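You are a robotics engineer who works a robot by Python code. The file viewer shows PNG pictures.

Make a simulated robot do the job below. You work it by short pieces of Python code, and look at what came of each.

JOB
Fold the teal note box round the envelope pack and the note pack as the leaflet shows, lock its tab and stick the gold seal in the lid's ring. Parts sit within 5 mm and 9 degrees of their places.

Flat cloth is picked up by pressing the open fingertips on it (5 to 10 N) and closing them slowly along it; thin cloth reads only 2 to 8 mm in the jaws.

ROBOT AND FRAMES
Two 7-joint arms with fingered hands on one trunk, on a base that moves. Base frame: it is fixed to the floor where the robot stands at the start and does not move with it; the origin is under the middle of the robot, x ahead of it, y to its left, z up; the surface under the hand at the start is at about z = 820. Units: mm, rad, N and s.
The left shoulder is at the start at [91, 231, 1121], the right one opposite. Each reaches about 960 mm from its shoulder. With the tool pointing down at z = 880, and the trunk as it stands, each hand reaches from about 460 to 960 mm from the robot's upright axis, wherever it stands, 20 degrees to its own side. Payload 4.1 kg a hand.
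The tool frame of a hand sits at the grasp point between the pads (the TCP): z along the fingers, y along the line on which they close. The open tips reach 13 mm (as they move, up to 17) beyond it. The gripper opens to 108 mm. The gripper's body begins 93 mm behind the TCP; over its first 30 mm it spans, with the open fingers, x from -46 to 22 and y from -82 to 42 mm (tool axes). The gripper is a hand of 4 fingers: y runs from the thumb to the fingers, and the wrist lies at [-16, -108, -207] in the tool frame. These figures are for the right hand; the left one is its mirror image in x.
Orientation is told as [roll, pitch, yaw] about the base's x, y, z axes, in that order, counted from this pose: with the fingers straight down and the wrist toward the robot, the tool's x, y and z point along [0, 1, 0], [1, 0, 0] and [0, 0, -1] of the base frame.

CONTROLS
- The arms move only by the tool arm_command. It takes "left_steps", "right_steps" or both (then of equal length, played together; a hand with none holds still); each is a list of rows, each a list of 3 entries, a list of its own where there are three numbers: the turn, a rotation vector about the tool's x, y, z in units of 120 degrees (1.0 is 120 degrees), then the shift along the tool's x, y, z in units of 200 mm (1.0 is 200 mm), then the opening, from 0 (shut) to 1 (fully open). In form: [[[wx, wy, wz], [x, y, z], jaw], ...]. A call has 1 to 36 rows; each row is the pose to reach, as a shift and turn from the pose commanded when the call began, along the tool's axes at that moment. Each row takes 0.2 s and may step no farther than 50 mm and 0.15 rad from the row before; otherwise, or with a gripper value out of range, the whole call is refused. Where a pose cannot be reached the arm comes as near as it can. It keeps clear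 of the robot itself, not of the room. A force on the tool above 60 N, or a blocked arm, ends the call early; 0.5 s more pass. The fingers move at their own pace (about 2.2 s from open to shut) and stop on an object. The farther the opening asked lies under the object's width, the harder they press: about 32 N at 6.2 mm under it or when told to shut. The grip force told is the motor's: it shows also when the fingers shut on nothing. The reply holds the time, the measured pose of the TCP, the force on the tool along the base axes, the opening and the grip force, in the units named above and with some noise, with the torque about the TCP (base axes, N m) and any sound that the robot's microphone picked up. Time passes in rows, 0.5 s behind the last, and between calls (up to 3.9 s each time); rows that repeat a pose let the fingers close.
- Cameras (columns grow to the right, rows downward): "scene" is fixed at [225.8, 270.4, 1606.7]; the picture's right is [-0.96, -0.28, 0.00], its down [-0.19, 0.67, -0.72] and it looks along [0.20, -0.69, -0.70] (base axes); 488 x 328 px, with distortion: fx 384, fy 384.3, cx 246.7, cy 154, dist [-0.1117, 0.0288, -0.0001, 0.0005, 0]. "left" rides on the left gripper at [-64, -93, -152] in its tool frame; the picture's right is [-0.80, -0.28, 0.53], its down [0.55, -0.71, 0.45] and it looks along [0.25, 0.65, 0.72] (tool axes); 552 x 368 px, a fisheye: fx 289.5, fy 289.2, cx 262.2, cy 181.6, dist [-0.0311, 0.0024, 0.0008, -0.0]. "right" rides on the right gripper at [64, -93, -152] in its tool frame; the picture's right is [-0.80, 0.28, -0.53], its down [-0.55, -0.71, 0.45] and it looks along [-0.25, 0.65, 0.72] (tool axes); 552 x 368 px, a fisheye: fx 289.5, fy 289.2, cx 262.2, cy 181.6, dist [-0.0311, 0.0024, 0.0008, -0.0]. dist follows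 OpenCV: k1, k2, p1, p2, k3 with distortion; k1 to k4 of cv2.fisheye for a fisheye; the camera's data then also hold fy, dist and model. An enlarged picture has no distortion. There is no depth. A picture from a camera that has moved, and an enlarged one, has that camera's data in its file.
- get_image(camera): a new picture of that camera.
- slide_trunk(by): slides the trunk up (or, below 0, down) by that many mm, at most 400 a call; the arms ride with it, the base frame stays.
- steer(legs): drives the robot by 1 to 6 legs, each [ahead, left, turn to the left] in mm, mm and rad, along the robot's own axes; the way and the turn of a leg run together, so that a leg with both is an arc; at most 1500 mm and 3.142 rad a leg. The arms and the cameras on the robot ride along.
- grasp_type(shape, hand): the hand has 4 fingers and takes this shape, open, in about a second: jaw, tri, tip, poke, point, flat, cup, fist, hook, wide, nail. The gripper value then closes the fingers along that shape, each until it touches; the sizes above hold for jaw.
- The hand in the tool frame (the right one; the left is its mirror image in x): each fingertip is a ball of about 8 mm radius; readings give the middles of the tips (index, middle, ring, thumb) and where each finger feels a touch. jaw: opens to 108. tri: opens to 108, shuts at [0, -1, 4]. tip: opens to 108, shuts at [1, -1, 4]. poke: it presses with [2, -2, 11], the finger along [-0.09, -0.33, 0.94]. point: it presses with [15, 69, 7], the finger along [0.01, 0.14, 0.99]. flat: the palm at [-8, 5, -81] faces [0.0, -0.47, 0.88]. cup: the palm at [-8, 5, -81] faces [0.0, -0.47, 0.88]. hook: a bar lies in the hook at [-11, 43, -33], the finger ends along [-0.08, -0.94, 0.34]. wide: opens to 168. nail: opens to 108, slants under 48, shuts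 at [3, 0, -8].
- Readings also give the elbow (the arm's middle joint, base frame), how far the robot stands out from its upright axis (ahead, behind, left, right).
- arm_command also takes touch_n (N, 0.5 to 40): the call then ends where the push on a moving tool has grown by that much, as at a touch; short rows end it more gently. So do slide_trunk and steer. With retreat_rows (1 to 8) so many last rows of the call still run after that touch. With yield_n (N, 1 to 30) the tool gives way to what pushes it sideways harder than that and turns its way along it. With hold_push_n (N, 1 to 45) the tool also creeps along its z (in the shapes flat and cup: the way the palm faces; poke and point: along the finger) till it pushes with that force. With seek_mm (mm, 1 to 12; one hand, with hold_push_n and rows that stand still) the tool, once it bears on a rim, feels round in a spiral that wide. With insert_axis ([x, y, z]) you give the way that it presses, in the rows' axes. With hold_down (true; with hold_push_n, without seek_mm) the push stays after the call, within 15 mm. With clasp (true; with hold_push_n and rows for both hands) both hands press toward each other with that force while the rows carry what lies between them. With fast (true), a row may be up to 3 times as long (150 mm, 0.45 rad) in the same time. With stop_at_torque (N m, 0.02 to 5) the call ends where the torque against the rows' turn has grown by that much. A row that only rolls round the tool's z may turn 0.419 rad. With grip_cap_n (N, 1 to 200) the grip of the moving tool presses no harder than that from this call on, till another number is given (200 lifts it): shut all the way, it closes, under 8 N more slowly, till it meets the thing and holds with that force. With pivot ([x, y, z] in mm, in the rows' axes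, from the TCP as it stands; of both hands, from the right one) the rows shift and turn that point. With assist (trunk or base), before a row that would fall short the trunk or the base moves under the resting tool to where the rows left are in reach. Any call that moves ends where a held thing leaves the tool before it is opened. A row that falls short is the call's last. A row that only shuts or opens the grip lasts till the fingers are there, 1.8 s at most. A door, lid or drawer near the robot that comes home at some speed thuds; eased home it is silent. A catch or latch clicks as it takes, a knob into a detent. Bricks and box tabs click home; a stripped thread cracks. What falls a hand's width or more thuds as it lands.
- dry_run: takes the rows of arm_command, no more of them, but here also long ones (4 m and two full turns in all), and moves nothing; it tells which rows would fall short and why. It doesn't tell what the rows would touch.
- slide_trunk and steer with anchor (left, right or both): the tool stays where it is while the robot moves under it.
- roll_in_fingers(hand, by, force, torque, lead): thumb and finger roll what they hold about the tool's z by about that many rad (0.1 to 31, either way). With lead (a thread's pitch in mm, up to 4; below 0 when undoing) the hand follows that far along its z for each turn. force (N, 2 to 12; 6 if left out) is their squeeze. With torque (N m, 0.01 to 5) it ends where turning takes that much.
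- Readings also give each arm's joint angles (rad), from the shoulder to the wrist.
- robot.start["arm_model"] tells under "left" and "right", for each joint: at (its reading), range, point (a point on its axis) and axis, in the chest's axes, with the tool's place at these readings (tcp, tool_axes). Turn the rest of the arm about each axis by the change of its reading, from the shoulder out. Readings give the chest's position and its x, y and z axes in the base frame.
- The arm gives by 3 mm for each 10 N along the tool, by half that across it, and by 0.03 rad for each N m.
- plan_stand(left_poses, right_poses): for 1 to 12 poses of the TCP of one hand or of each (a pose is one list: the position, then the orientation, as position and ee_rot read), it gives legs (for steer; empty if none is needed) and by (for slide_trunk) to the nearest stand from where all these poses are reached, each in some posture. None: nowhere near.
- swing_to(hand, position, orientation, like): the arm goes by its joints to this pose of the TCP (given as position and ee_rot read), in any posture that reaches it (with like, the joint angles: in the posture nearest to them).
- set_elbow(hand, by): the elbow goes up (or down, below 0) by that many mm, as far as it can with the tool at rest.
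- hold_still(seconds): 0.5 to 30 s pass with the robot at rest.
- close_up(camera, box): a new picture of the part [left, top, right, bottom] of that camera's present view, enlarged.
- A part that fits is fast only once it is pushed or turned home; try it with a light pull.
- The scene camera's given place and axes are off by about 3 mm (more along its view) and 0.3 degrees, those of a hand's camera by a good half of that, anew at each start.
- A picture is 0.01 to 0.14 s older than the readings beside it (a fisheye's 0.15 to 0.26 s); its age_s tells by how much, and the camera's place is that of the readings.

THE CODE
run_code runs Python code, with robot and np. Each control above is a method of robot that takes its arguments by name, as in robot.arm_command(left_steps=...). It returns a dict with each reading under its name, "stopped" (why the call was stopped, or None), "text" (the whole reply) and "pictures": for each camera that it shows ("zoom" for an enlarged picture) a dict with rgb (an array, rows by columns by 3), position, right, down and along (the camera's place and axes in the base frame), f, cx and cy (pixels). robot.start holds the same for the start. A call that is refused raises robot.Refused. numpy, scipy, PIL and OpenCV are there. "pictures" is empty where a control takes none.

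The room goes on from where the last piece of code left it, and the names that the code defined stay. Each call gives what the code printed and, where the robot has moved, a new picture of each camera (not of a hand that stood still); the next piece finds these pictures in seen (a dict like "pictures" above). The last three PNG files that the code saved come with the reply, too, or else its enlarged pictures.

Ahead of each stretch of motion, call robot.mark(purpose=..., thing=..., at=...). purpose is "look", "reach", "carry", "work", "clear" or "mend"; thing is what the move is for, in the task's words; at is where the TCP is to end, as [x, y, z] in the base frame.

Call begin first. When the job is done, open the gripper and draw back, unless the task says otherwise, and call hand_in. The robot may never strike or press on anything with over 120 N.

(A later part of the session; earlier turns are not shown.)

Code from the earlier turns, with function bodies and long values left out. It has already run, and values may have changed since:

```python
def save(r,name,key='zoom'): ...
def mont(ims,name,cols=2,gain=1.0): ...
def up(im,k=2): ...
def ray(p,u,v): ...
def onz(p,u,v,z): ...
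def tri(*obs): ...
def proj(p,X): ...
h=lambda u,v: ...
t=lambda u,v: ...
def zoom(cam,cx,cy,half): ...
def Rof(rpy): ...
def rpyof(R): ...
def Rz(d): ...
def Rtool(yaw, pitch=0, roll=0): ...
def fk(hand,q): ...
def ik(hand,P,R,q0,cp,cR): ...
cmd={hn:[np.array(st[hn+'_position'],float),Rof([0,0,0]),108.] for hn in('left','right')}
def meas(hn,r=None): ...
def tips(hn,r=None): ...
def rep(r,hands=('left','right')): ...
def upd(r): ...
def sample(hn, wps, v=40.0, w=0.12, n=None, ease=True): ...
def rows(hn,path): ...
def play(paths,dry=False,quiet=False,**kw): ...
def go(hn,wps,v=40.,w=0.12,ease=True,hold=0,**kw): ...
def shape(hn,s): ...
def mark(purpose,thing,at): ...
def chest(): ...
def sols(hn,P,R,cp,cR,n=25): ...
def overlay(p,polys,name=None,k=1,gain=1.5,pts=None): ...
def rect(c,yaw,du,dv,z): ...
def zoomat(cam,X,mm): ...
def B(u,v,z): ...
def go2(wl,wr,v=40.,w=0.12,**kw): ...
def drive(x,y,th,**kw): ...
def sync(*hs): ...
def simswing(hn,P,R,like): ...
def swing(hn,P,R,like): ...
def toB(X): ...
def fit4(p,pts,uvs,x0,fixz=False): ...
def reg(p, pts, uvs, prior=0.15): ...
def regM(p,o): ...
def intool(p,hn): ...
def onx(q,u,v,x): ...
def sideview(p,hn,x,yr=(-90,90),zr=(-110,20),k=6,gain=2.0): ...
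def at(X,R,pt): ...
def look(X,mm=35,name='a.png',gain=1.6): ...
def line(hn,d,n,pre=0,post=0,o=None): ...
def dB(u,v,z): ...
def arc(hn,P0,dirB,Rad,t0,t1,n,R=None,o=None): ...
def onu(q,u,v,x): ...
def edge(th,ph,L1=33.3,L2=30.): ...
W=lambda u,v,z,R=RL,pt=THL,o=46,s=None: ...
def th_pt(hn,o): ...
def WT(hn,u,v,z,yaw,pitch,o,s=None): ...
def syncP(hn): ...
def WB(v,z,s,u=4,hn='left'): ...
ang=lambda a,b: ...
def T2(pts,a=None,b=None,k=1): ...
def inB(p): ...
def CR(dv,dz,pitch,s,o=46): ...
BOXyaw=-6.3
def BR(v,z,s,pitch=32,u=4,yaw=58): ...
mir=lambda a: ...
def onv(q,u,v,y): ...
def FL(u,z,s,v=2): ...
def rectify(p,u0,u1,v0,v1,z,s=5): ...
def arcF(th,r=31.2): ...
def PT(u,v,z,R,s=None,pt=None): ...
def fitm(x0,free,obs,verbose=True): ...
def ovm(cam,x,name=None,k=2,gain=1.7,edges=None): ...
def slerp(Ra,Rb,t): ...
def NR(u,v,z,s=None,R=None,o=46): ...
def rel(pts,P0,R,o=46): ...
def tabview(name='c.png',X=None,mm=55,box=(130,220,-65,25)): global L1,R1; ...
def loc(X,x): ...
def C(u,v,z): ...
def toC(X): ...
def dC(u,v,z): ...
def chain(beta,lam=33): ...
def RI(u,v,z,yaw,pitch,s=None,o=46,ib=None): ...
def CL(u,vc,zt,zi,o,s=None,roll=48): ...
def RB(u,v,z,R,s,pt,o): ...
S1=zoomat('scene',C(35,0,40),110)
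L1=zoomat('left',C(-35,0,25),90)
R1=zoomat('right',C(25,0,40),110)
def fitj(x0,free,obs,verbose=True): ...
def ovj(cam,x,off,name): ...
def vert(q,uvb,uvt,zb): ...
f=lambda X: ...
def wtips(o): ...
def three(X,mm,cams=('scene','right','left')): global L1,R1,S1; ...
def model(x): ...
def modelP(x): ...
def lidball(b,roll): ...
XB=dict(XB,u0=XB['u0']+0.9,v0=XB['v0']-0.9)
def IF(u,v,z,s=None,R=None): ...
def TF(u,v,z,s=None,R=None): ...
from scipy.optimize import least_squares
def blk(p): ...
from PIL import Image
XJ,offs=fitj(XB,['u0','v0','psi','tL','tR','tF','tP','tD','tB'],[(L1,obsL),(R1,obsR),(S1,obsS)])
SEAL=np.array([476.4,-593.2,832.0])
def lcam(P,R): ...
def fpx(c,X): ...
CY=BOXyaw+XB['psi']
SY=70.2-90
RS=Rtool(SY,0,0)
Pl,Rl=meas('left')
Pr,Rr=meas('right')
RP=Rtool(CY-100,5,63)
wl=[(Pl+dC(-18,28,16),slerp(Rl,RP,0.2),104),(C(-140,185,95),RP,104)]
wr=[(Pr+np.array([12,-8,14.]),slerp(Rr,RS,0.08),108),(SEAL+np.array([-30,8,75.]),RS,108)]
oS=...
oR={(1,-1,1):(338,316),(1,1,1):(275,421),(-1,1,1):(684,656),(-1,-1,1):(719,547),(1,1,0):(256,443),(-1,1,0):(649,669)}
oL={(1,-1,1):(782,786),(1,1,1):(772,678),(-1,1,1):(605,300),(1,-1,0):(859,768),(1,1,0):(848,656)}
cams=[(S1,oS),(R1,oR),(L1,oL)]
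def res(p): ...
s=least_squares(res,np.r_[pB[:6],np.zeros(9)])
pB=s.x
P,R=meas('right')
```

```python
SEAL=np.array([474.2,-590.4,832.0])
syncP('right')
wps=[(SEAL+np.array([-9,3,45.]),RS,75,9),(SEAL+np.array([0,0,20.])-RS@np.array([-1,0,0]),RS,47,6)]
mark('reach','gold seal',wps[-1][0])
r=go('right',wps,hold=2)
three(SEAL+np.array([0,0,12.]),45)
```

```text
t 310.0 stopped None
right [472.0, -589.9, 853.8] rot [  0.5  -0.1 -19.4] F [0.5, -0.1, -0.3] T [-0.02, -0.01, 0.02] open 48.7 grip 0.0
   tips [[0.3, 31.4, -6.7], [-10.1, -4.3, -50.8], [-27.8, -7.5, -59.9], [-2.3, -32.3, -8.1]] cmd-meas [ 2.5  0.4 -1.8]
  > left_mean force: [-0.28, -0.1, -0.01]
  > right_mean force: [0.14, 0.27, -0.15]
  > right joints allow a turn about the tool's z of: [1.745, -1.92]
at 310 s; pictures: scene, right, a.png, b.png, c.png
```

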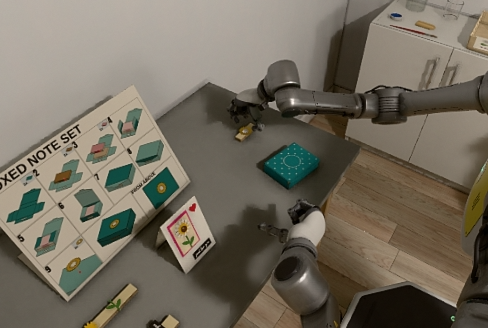

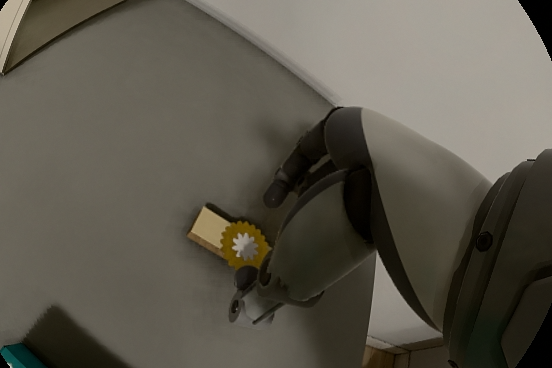

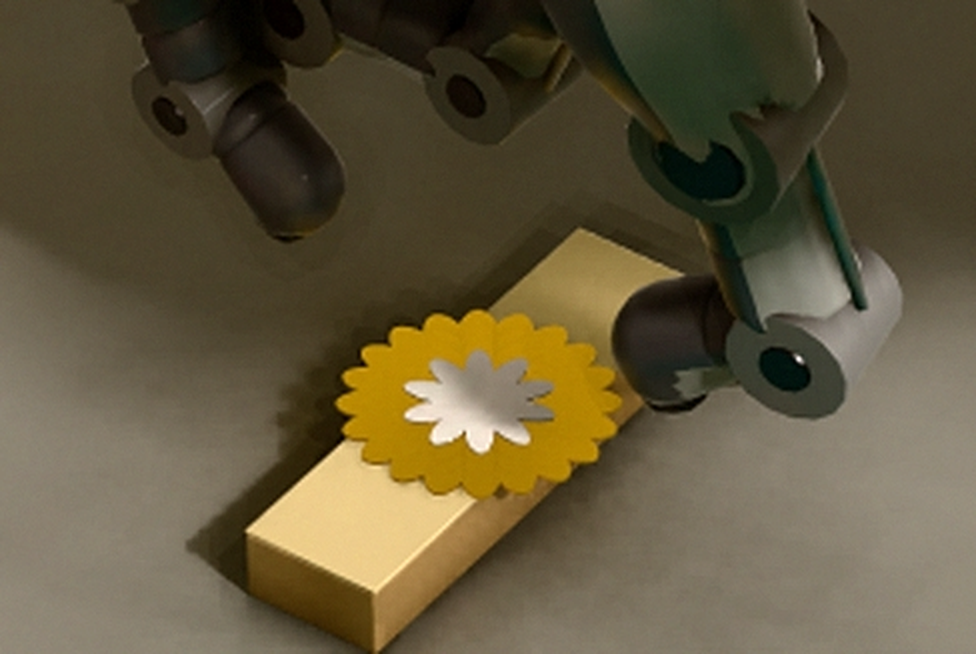

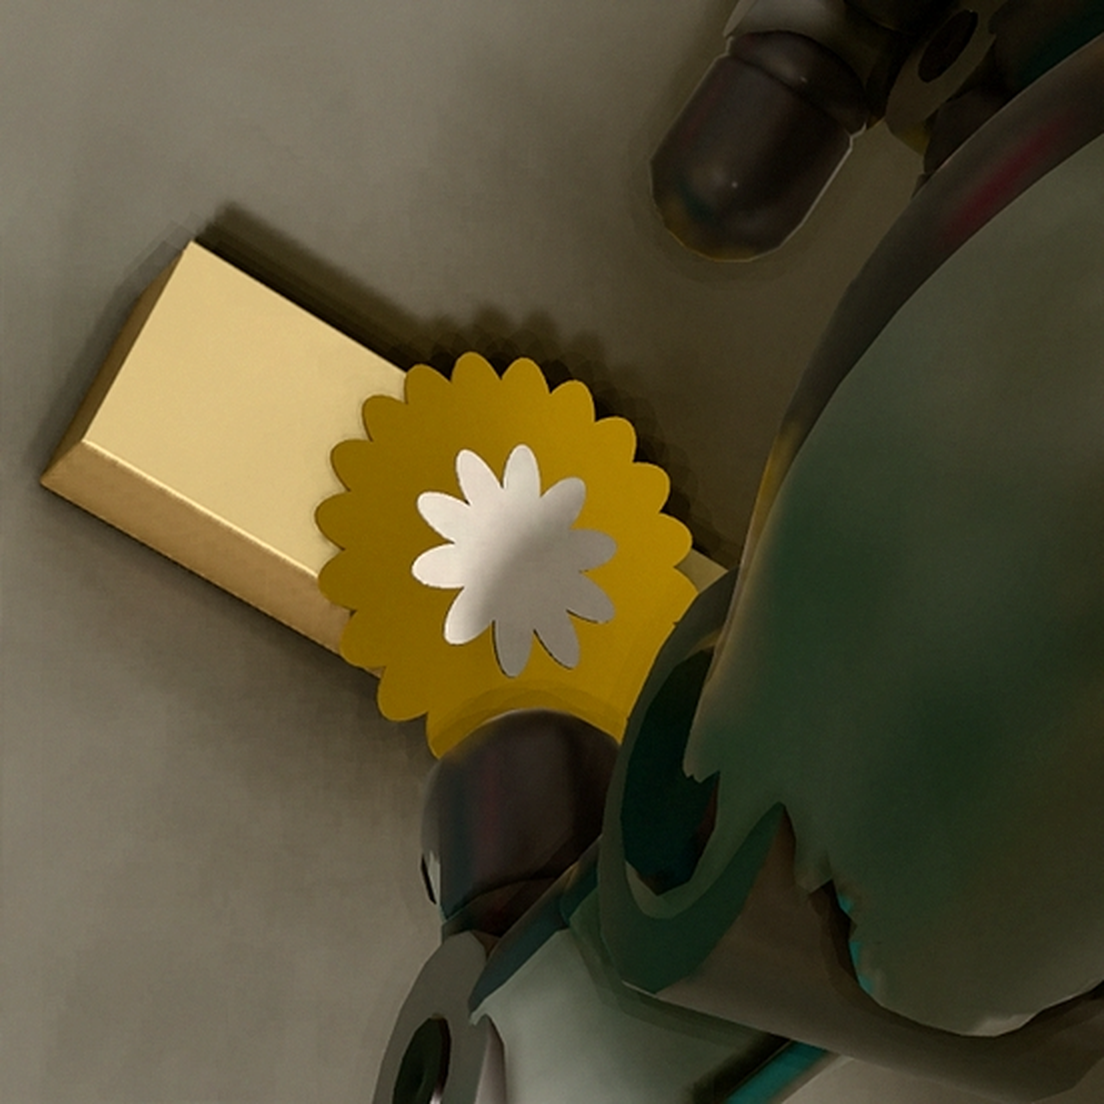

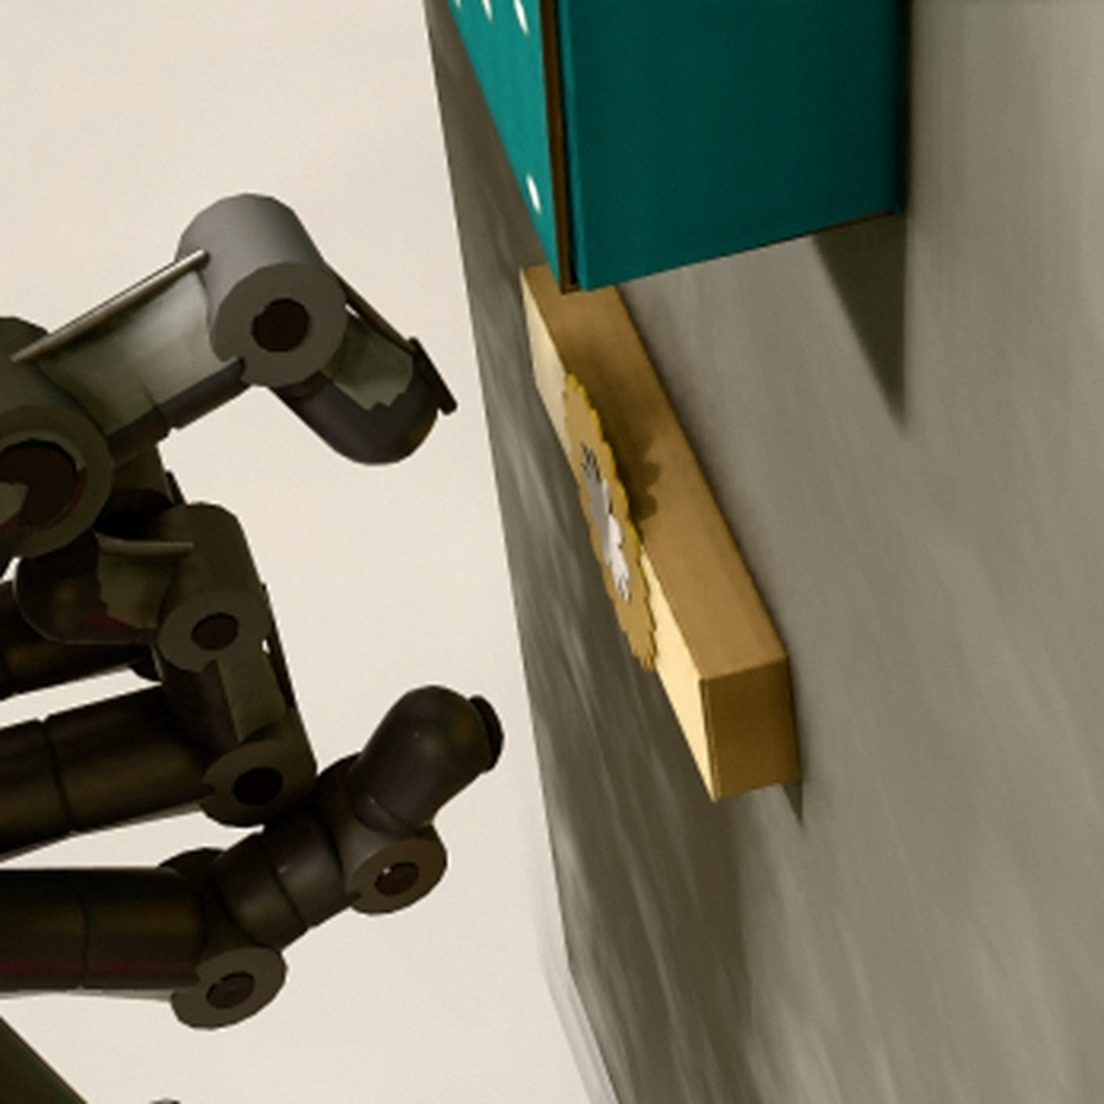

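```python
P,R=meas('right'); T=tips('right')
for cam,nm in ((S1,'S'),(R1,'R'),(L1,'L')):
    print(nm,[np.round(np.array(proj(cam,T[i])).ravel()*2) for i in (0,3)],np.round(np.array(proj(cam,SEAL)).ravel()*2), 'px/mm',round(2*cam['f']/np.linalg.norm(T[0]-np.array(cam['position'])),2),round(2*cam['f']/np.linalg.norm(T[3]-np.array(cam['position'])),2))
# seal pose from petal tips
pet=[(472,352),(524,358),(581,381),(630,421),(667,474),(691,537),(416,365),(370,398),(335,448),(315,511),(319,582),(344,653),(388,719)]
def fs(p,cam=R1,pts=pet):
    return [np.linalg.norm(onz(cam,*h(*uv),p[2])[:2]-p[:2])-19.9 for uv in pts]
s=least_squares(fs,[474,-590,833]); print(np.round(s.x,1),np.round(np.std(s.fun),2))
print('flower',np.round(onz(R1,*h(514,560),s.x[2]+0.3),1))
print('seal in tool',np.round(R.T@(s.x-P),1),'tips',np.round(T[0],1),np.round(T[3],1),'mid',np.round((T[0]+T[3])/2,1))
im=Image.open('b.png').convert('RGB')
from PIL import ImageDraw
def ovb(cam,fn):
    im=Image.open(fn).convert('RGB'); d=ImageDraw.Draw(im)
    for i in (0,3):
        u,v=np.array(proj(cam,T[i])).ravel()*2; rr=7.5*2*cam['f']/((T[i]-np.array(cam['position']))@np.array(cam['along']))
        d.ellipse([u-rr,v-rr,u+rr,v+rr],outline=(255,0,0))
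    im.save(fn)
ovb(S1,'a.png');ovb(R1,'b.png');ovb(L1,'c.png')
```

```text
S [array([323., 162.]), array([714., 318.])] [495. 398.] px/mm 7.21 7.38
R [array([750., 183.]), array([567., 851.])] [496. 546.] px/mm 10.93 12.96
L [array([449., 723.]), array([379., 365.])] [629. 518.] px/mm 6.82 7.34
[ 472.4 -591.1  834.6] 0.09
flower [ 472.1 -590.7  834.9]
seal in tool [-1.2  0.7 19.2] tips [ 501.7 -600.1  860.6] [ 440.7 -581.4  861.8] mid [ 471.2 -590.7  861.2]
at 310 s; pictures: a.png, b.png, c.png
```

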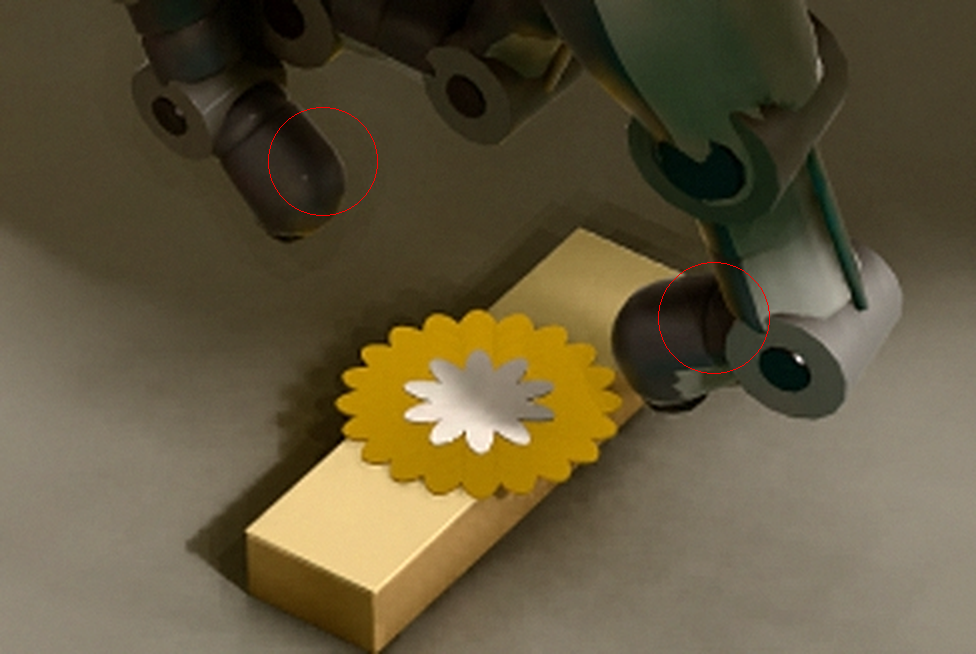

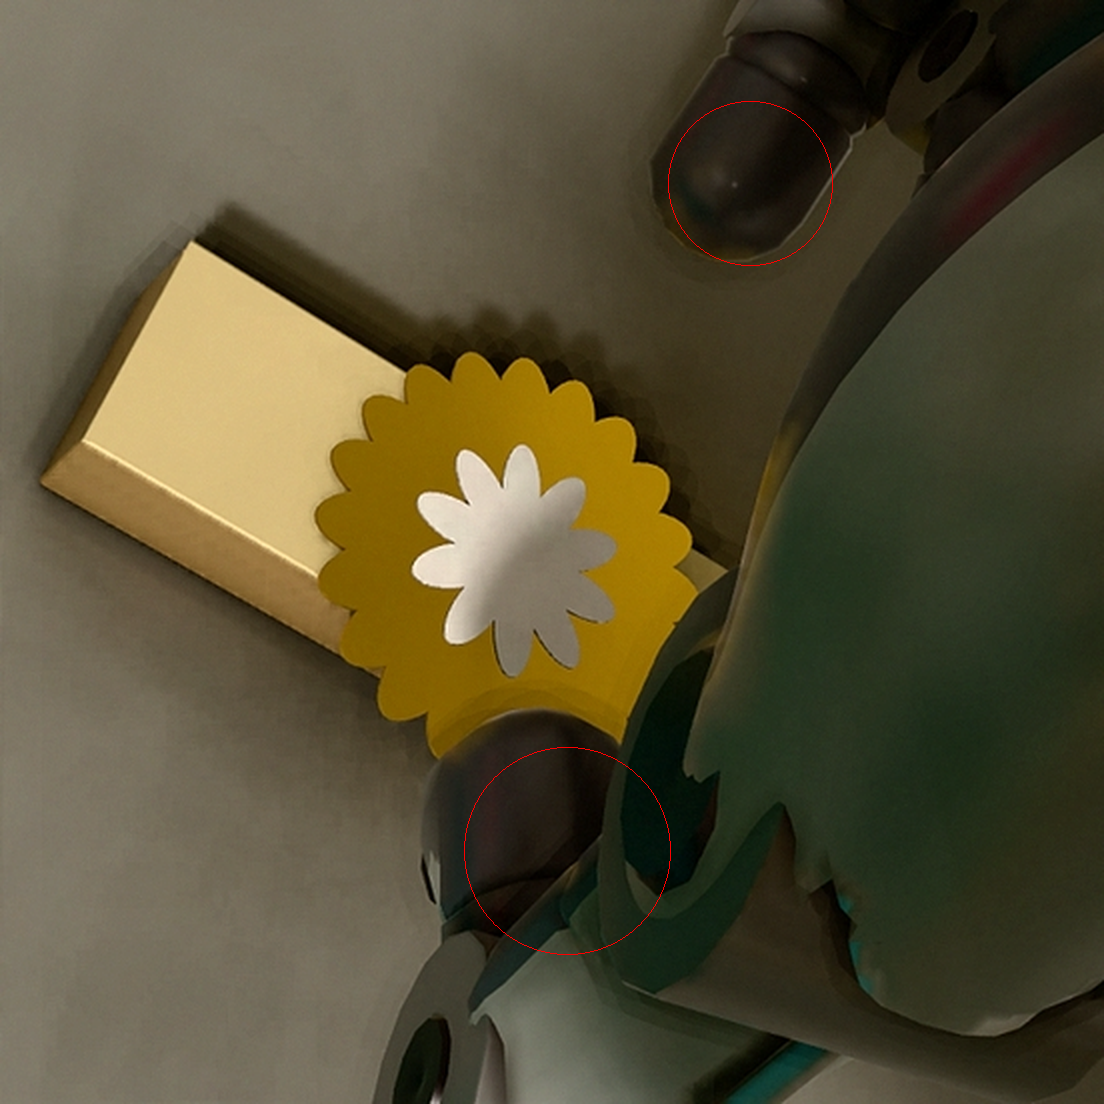

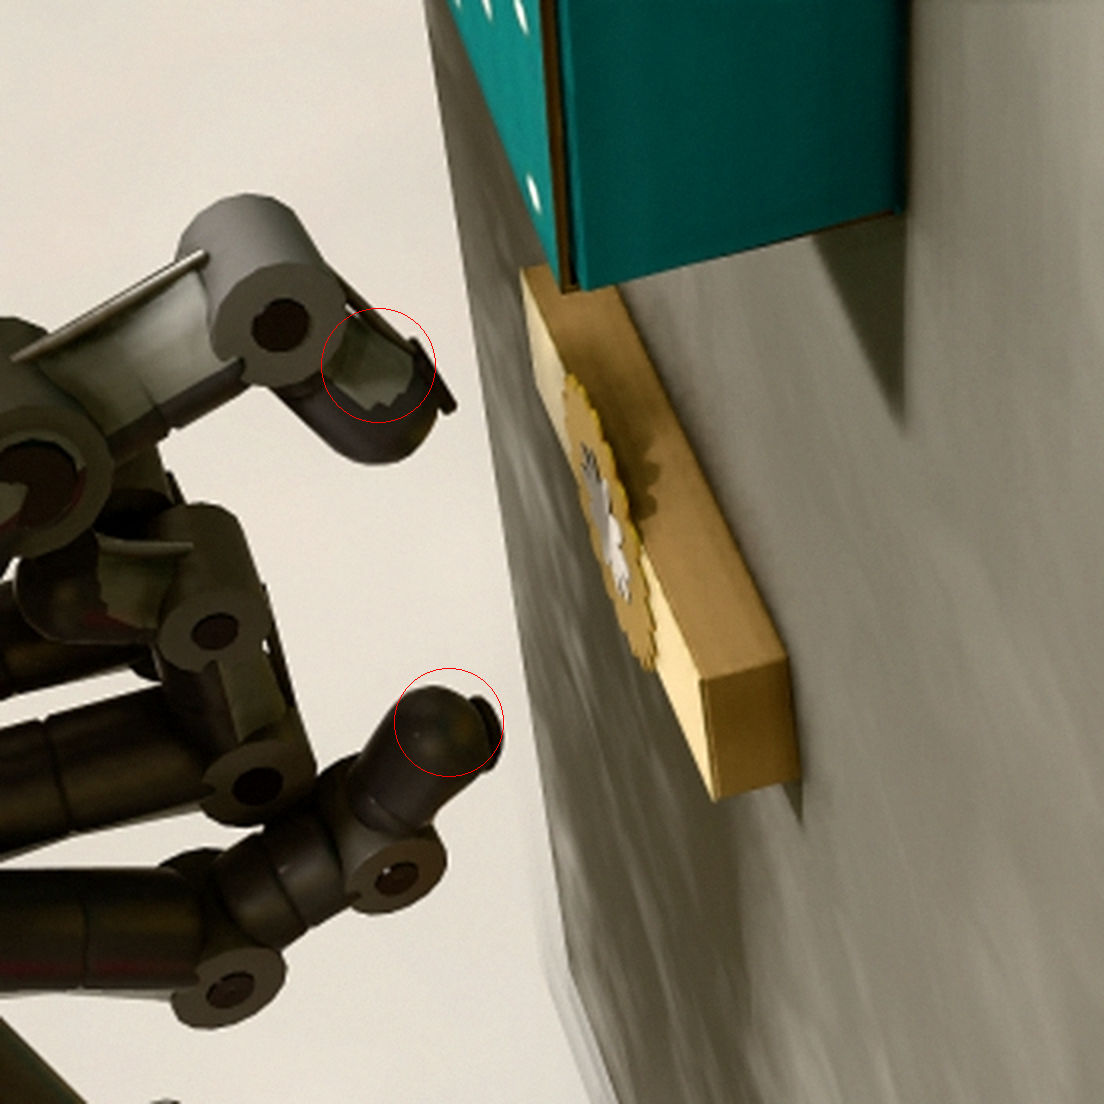

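```python
S0=np.array([472.4,-591.0,832.0])
ob=[(S1,{'s':(479,402),'i':(293,184),'t':(667,342)}),(R1,{'s':(514,560),'i':(732,180),'t':(527,813)}),(L1,{'s':(610,521),'i':(436,740),'t':(381,407)})]
def rs(p):
    X={'s':S0,'i':p[:3],'t':p[3:6]}; r=[]
    for k,(cam,o) in enumerate(ob):
        off=p[6+3*k:9+3*k]
        for n,uv in o.items():
            Y=X[n]+off; d=np.linalg.norm(Y-np.array(cam['position']))
            r+=list((np.array(proj(cam,Y)).ravel()-np.array(h(*uv)))*d/cam['f'])
    r+=list((p[6:9]-[3,0,-1.5])*0.1)+list((p[9:12]-[0,0,2.6])*1)+list((p[12:15]-[0,0,3])*0.1)
    return r
s=least_squares(rs,np.r_[T[0],T[3],np.zeros(9)]); print(np.round(s.x.reshape(5,3),1),np.round(np.std(s.fun),2))
bi,bt=s.x[:3],s.x[3:6]
print('rel seal (tool axes)',np.round(R.T@(bi-S0),1),np.round(R.T@(bt-S0),1),'mid',np.round(R.T@((bi+bt)/2-S0),1))
print('in tool',np.round(R.T@(bi-P),1),np.round(R.T@(bt-P),1))
```

```text
[[ 500.1 -596.4  860.6]
 [ 442.5 -577.3  860.8]
 [   3.8    1.6   -0.1]
 [  -0.     0.1    2.5]
 [   2.1   -0.7    2.4]] 0.19
rel seal (tool axes) [  4.4  28.  -28.5] [  3.2 -32.7 -28.8] mid [  3.8  -2.4 -28.7]
in tool [ 3.3 28.7 -6.7] [  2.1 -32.   -7. ]
at 310 s; pictures: none, as the robot has not moved
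```

```python
Pc,Rc=np.array(cmd['right'][0]),cmd['right'][1]
d=R@np.array([-4.1,2.4,0]); d[2]=0
wps=[(Pc+d+np.array([0,0,-12.]),Rc,47,5),(Pc+d+np.array([0,0,-25.2]),Rc,47,3.5)]
mark('reach','gold seal',wps[-1][0])
r=go('right',wps,touch_n=4)
three(SEAL+np.array([0,0,4.]),40)
```

```text
t 312.1 stopped None
right [472.9, -592.4, 829.4] rot [  0.5  -0.1 -19.4] F [0.2, 0.8, -0.1] T [0.0, -0.01, -0.01] open 48.4 grip 0.0
   tips [[0.3, 31.4, -6.7], [-10.1, -4.3, -50.8], [-27.8, -7.5, -59.9], [-2.3, -32.1, -9.2]] cmd-meas [ 2.5 -1.7 -2.6]
  > right joints allow a turn about the tool's z of: [1.571, -1.92]
at 312 s; pictures: scene, right, a.png, b.png, c.png
```

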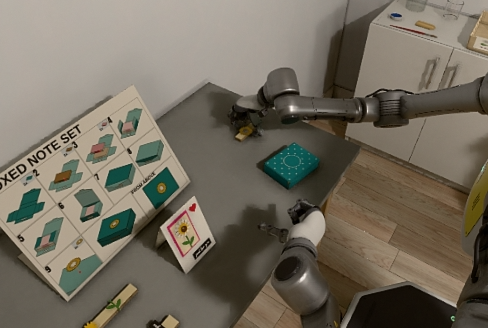

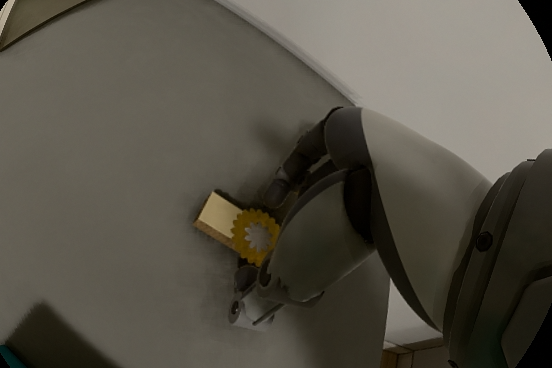

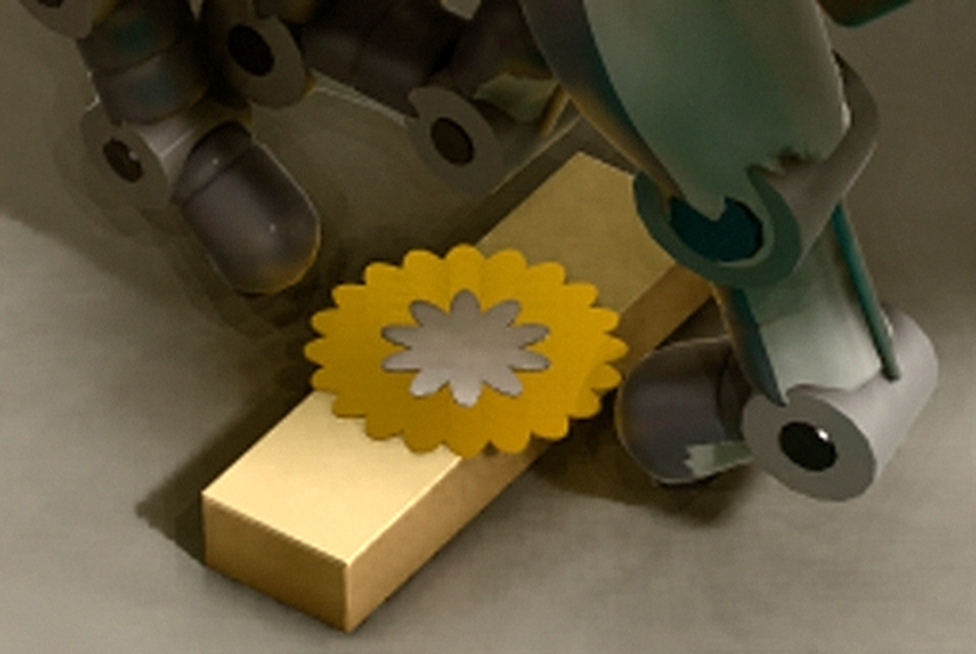

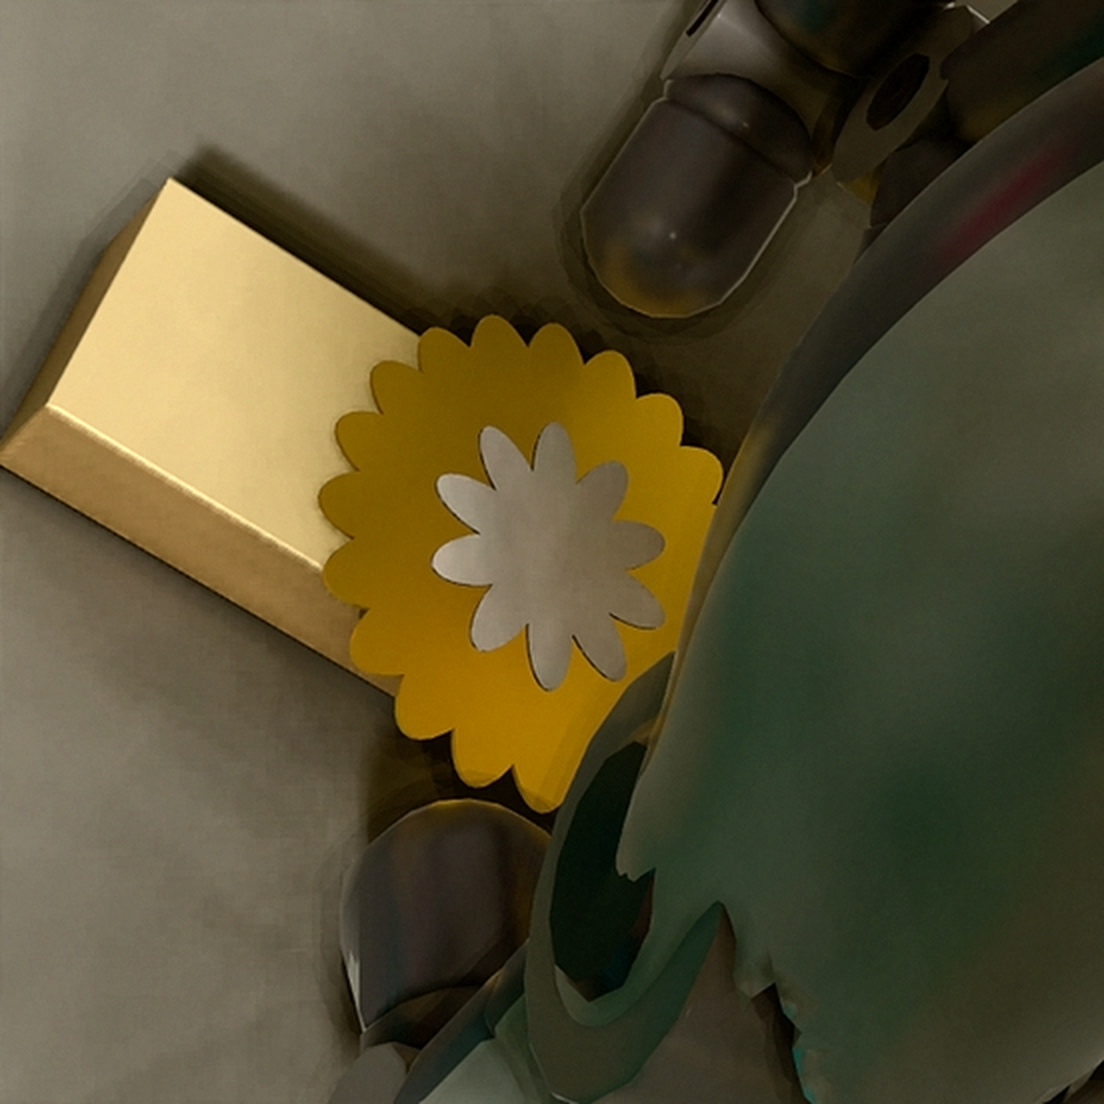

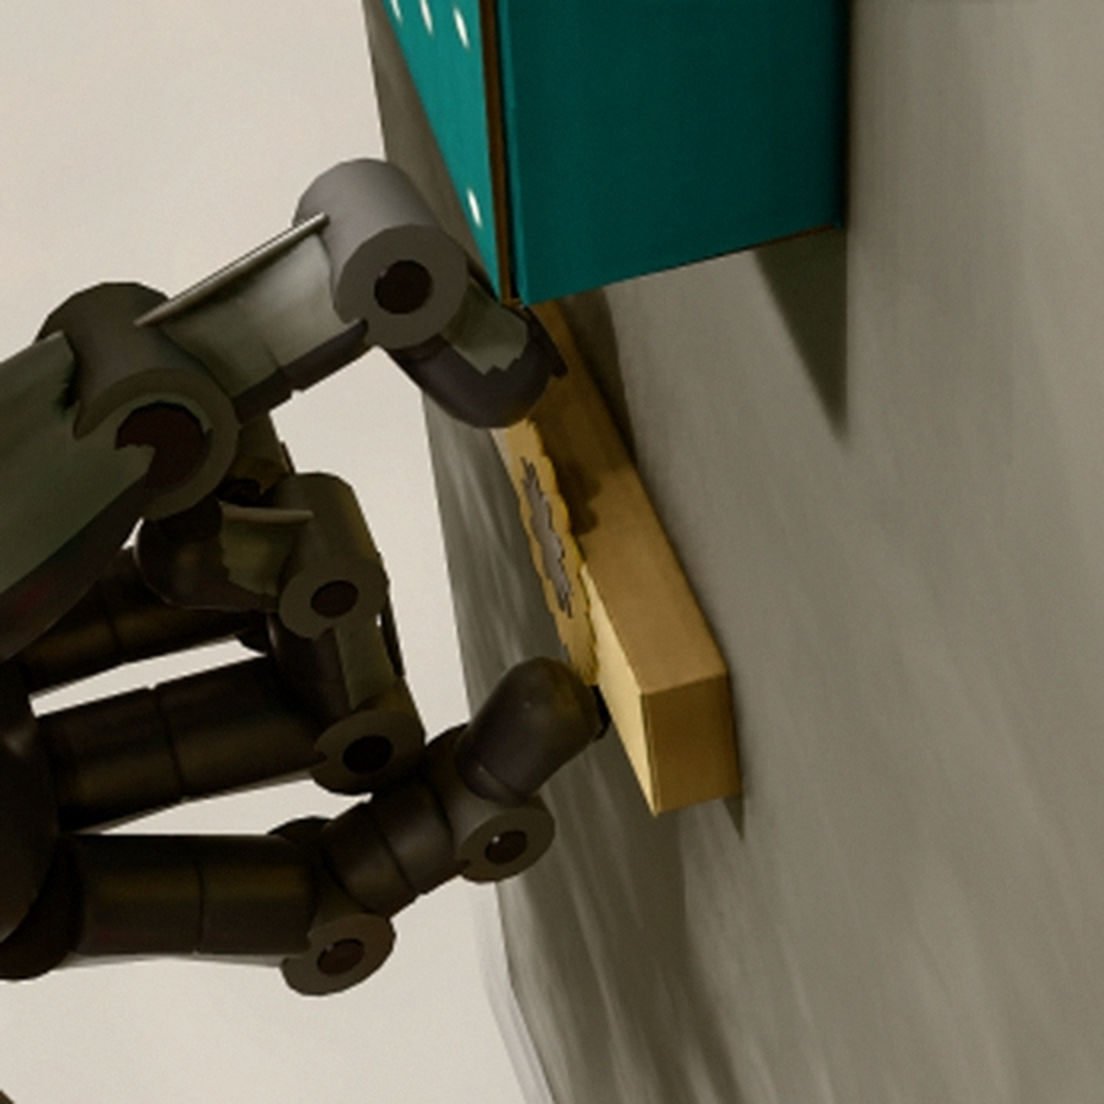

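```python
P,R=meas('right'); T=tips('right')
ob=[(S1,{'s':(465,348),'i':(262,237),'t':(680,413)}),(R1,{'s':(549,555),'i':(670,230),'t':(455,912)}),(L1,{'s':(548,537),'i':(545,711),'t':(493,371)})]
s=least_squares(rs,np.r_[T[0],T[3],np.zeros(9)]); print(np.round(s.x.reshape(5,3),1),np.round(np.std(s.fun),2))
bi,bt=s.x[:3],s.x[3:6]
print('rel seal (tool axes)',np.round(R.T@(bi-S0),1),np.round(R.T@(bt-S0),1),'mid',np.round(R.T@((bi+bt)/2-S0),1))
print('in tool',np.round(R.T@(bi-P),1),np.round(R.T@(bt-P),1))
```

```text
[[ 501.6 -600.3  835.8]
 [ 443.1 -581.1  836.5]
 [   3.8    0.7   -0.8]
 [  -0.     0.1    2.5]
 [   1.6    0.3    3.2]] 0.17
rel seal (tool axes) [ 1.  30.6 -3.7] [ -0.4 -30.9  -4.5] mid [ 0.3 -0.2 -4.1]
in tool [ 2.2 29.7 -6.3] [  0.8 -31.9  -7.1]
at 312 s; pictures: none, as the robot has not moved
```

```python
Pc,Rc=np.array(cmd['right'][0]),cmd['right'][1]
Pg=Pc+np.array([0,0,-1.2])
mark('reach','gold seal',Pg)
r=play({'right':[(Pg,Rc,47),(Pg,Rc,0),(Pg,Rc,0)]},grip_cap_n=4)
three(SEAL+np.array([0,0,4.]),40)
```

```text
t 313.5 stopped None
right [473.6, -591.5, 828.6] rot [  0.5  -0.2 -19.4] F [1.2, -0.2, 2.8] T [-0.01, 0.0, -0.02] open 33.4 grip 4.4
   tips [[0.7, 24.2, -8.4], [-10.3, -4.6, -55.1], [-27.1, -7.3, -62.7], [-1.0, -25.9, -8.9]] cmd-meas [ 1.8 -2.6 -3. ]
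  > left_mean force: [-0.06, 0.14, 0.0]
  > right_mean force: [0.45, -0.09, 1.43]
  > right_touch: [[-0.4, 19.0, -4.3], -, -, [-0.5, -20.5, -4.7]]
  > right joints allow a turn about the tool's z of: [1.571, -1.92]
at 313 s; pictures: scene, right, a.png, b.png, c.png
```

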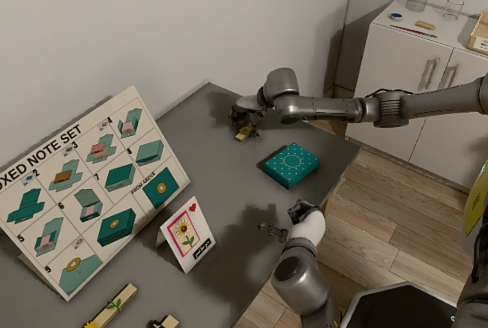

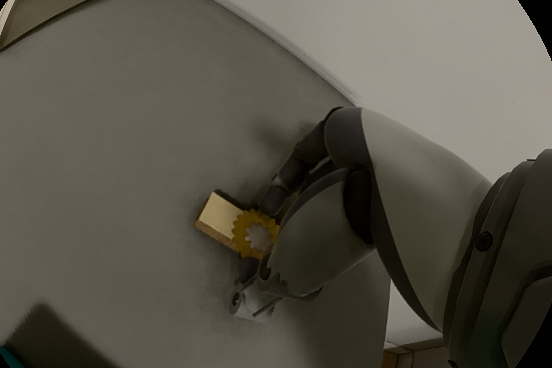

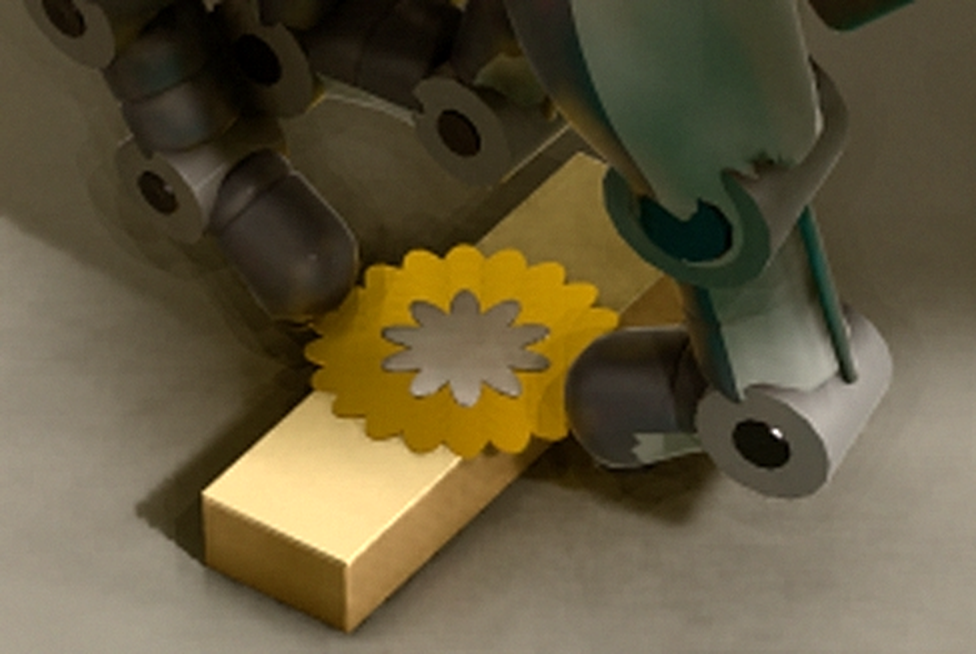

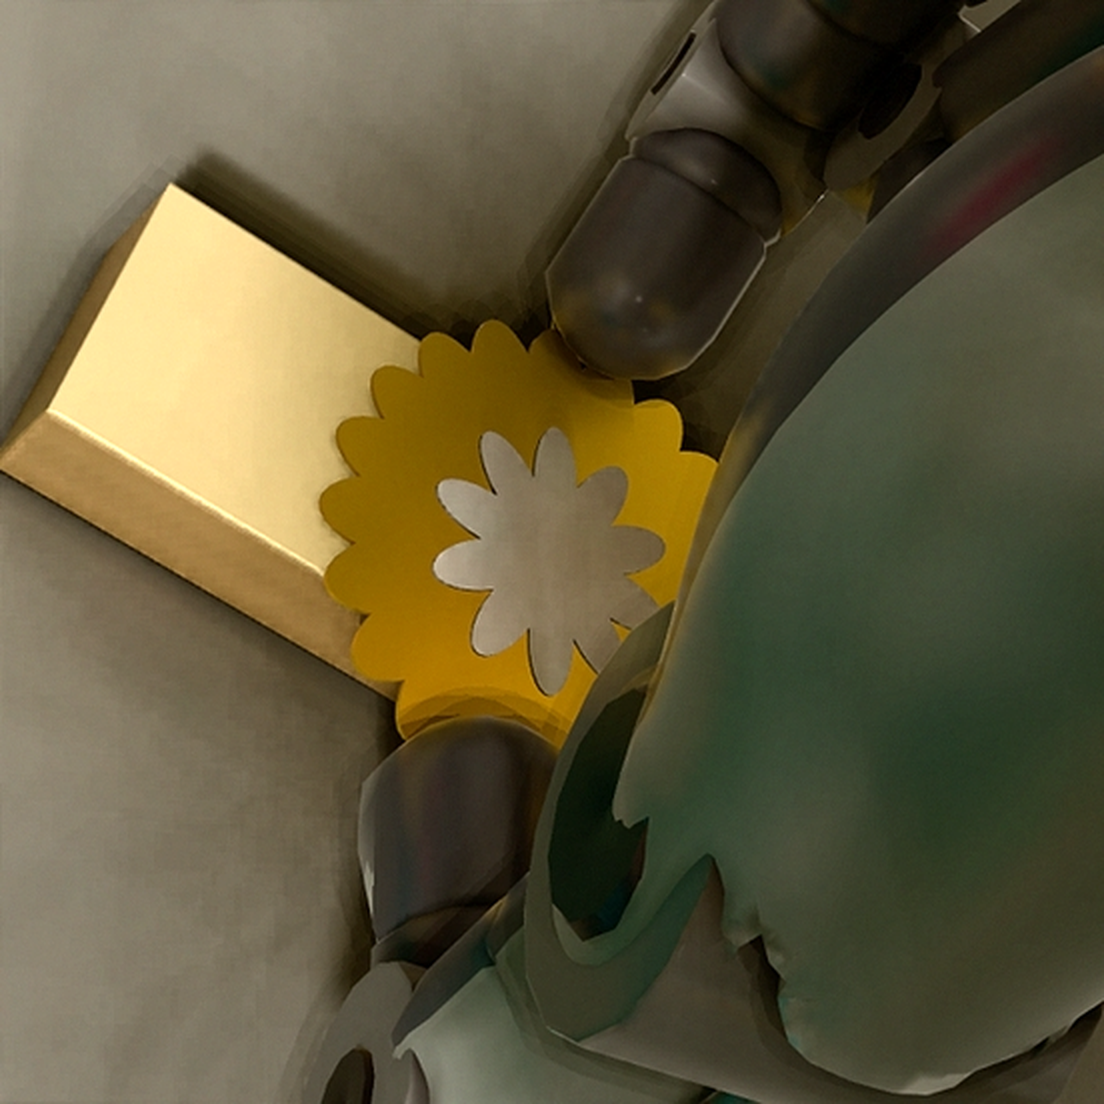

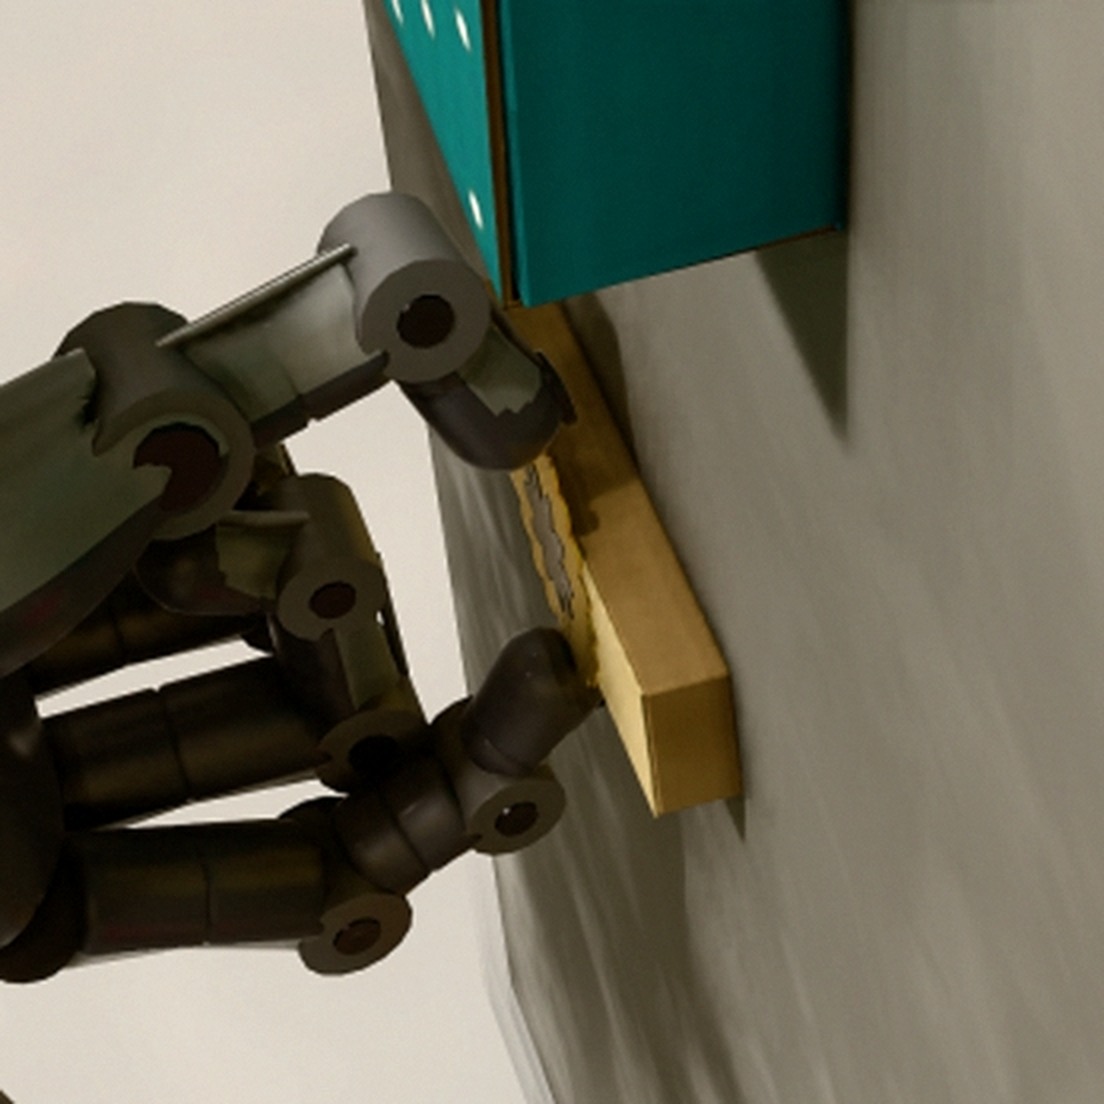

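```python
Pc,Rc=np.array(cmd['right'][0]),cmd['right'][1]
zs=[1.5,3,4.5,6,7.5,9,11,14,18,23]
mark('carry','gold seal',Pc+np.array([0,0,zs[-1]]))
r=play({'right':[(Pc+np.array([0,0,z]),Rc,0) for z in zs]})
three(SEAL+np.array([0,0,16.]),40)
```

```text
t 316.2 stopped stopped in row 10 (right hand): the held thing left the tool; the commanded pose is now the measured one
right [474.0, -593.9, 848.5] rot [  0.5  -0.1 -19.4] F [0.9, -1.1, 0.2] T [0.02, -0.01, 0.0] open 8.0 grip 0.1
   tips [[1.6, 12.4, -5.8], [-9.1, -4.8, -50.0], [-27.4, -8.3, -59.7], [0.4, -13.3, -9.2]] cmd-meas [0. 0. 0.]
  > right joints allow a turn about the tool's z of: [1.571, -1.92]
  > stopped in row 10 (right hand): the held thing left the tool; the commanded pose is now the measured one
at 316 s; pictures: scene, right, a.png, b.png, c.png
```

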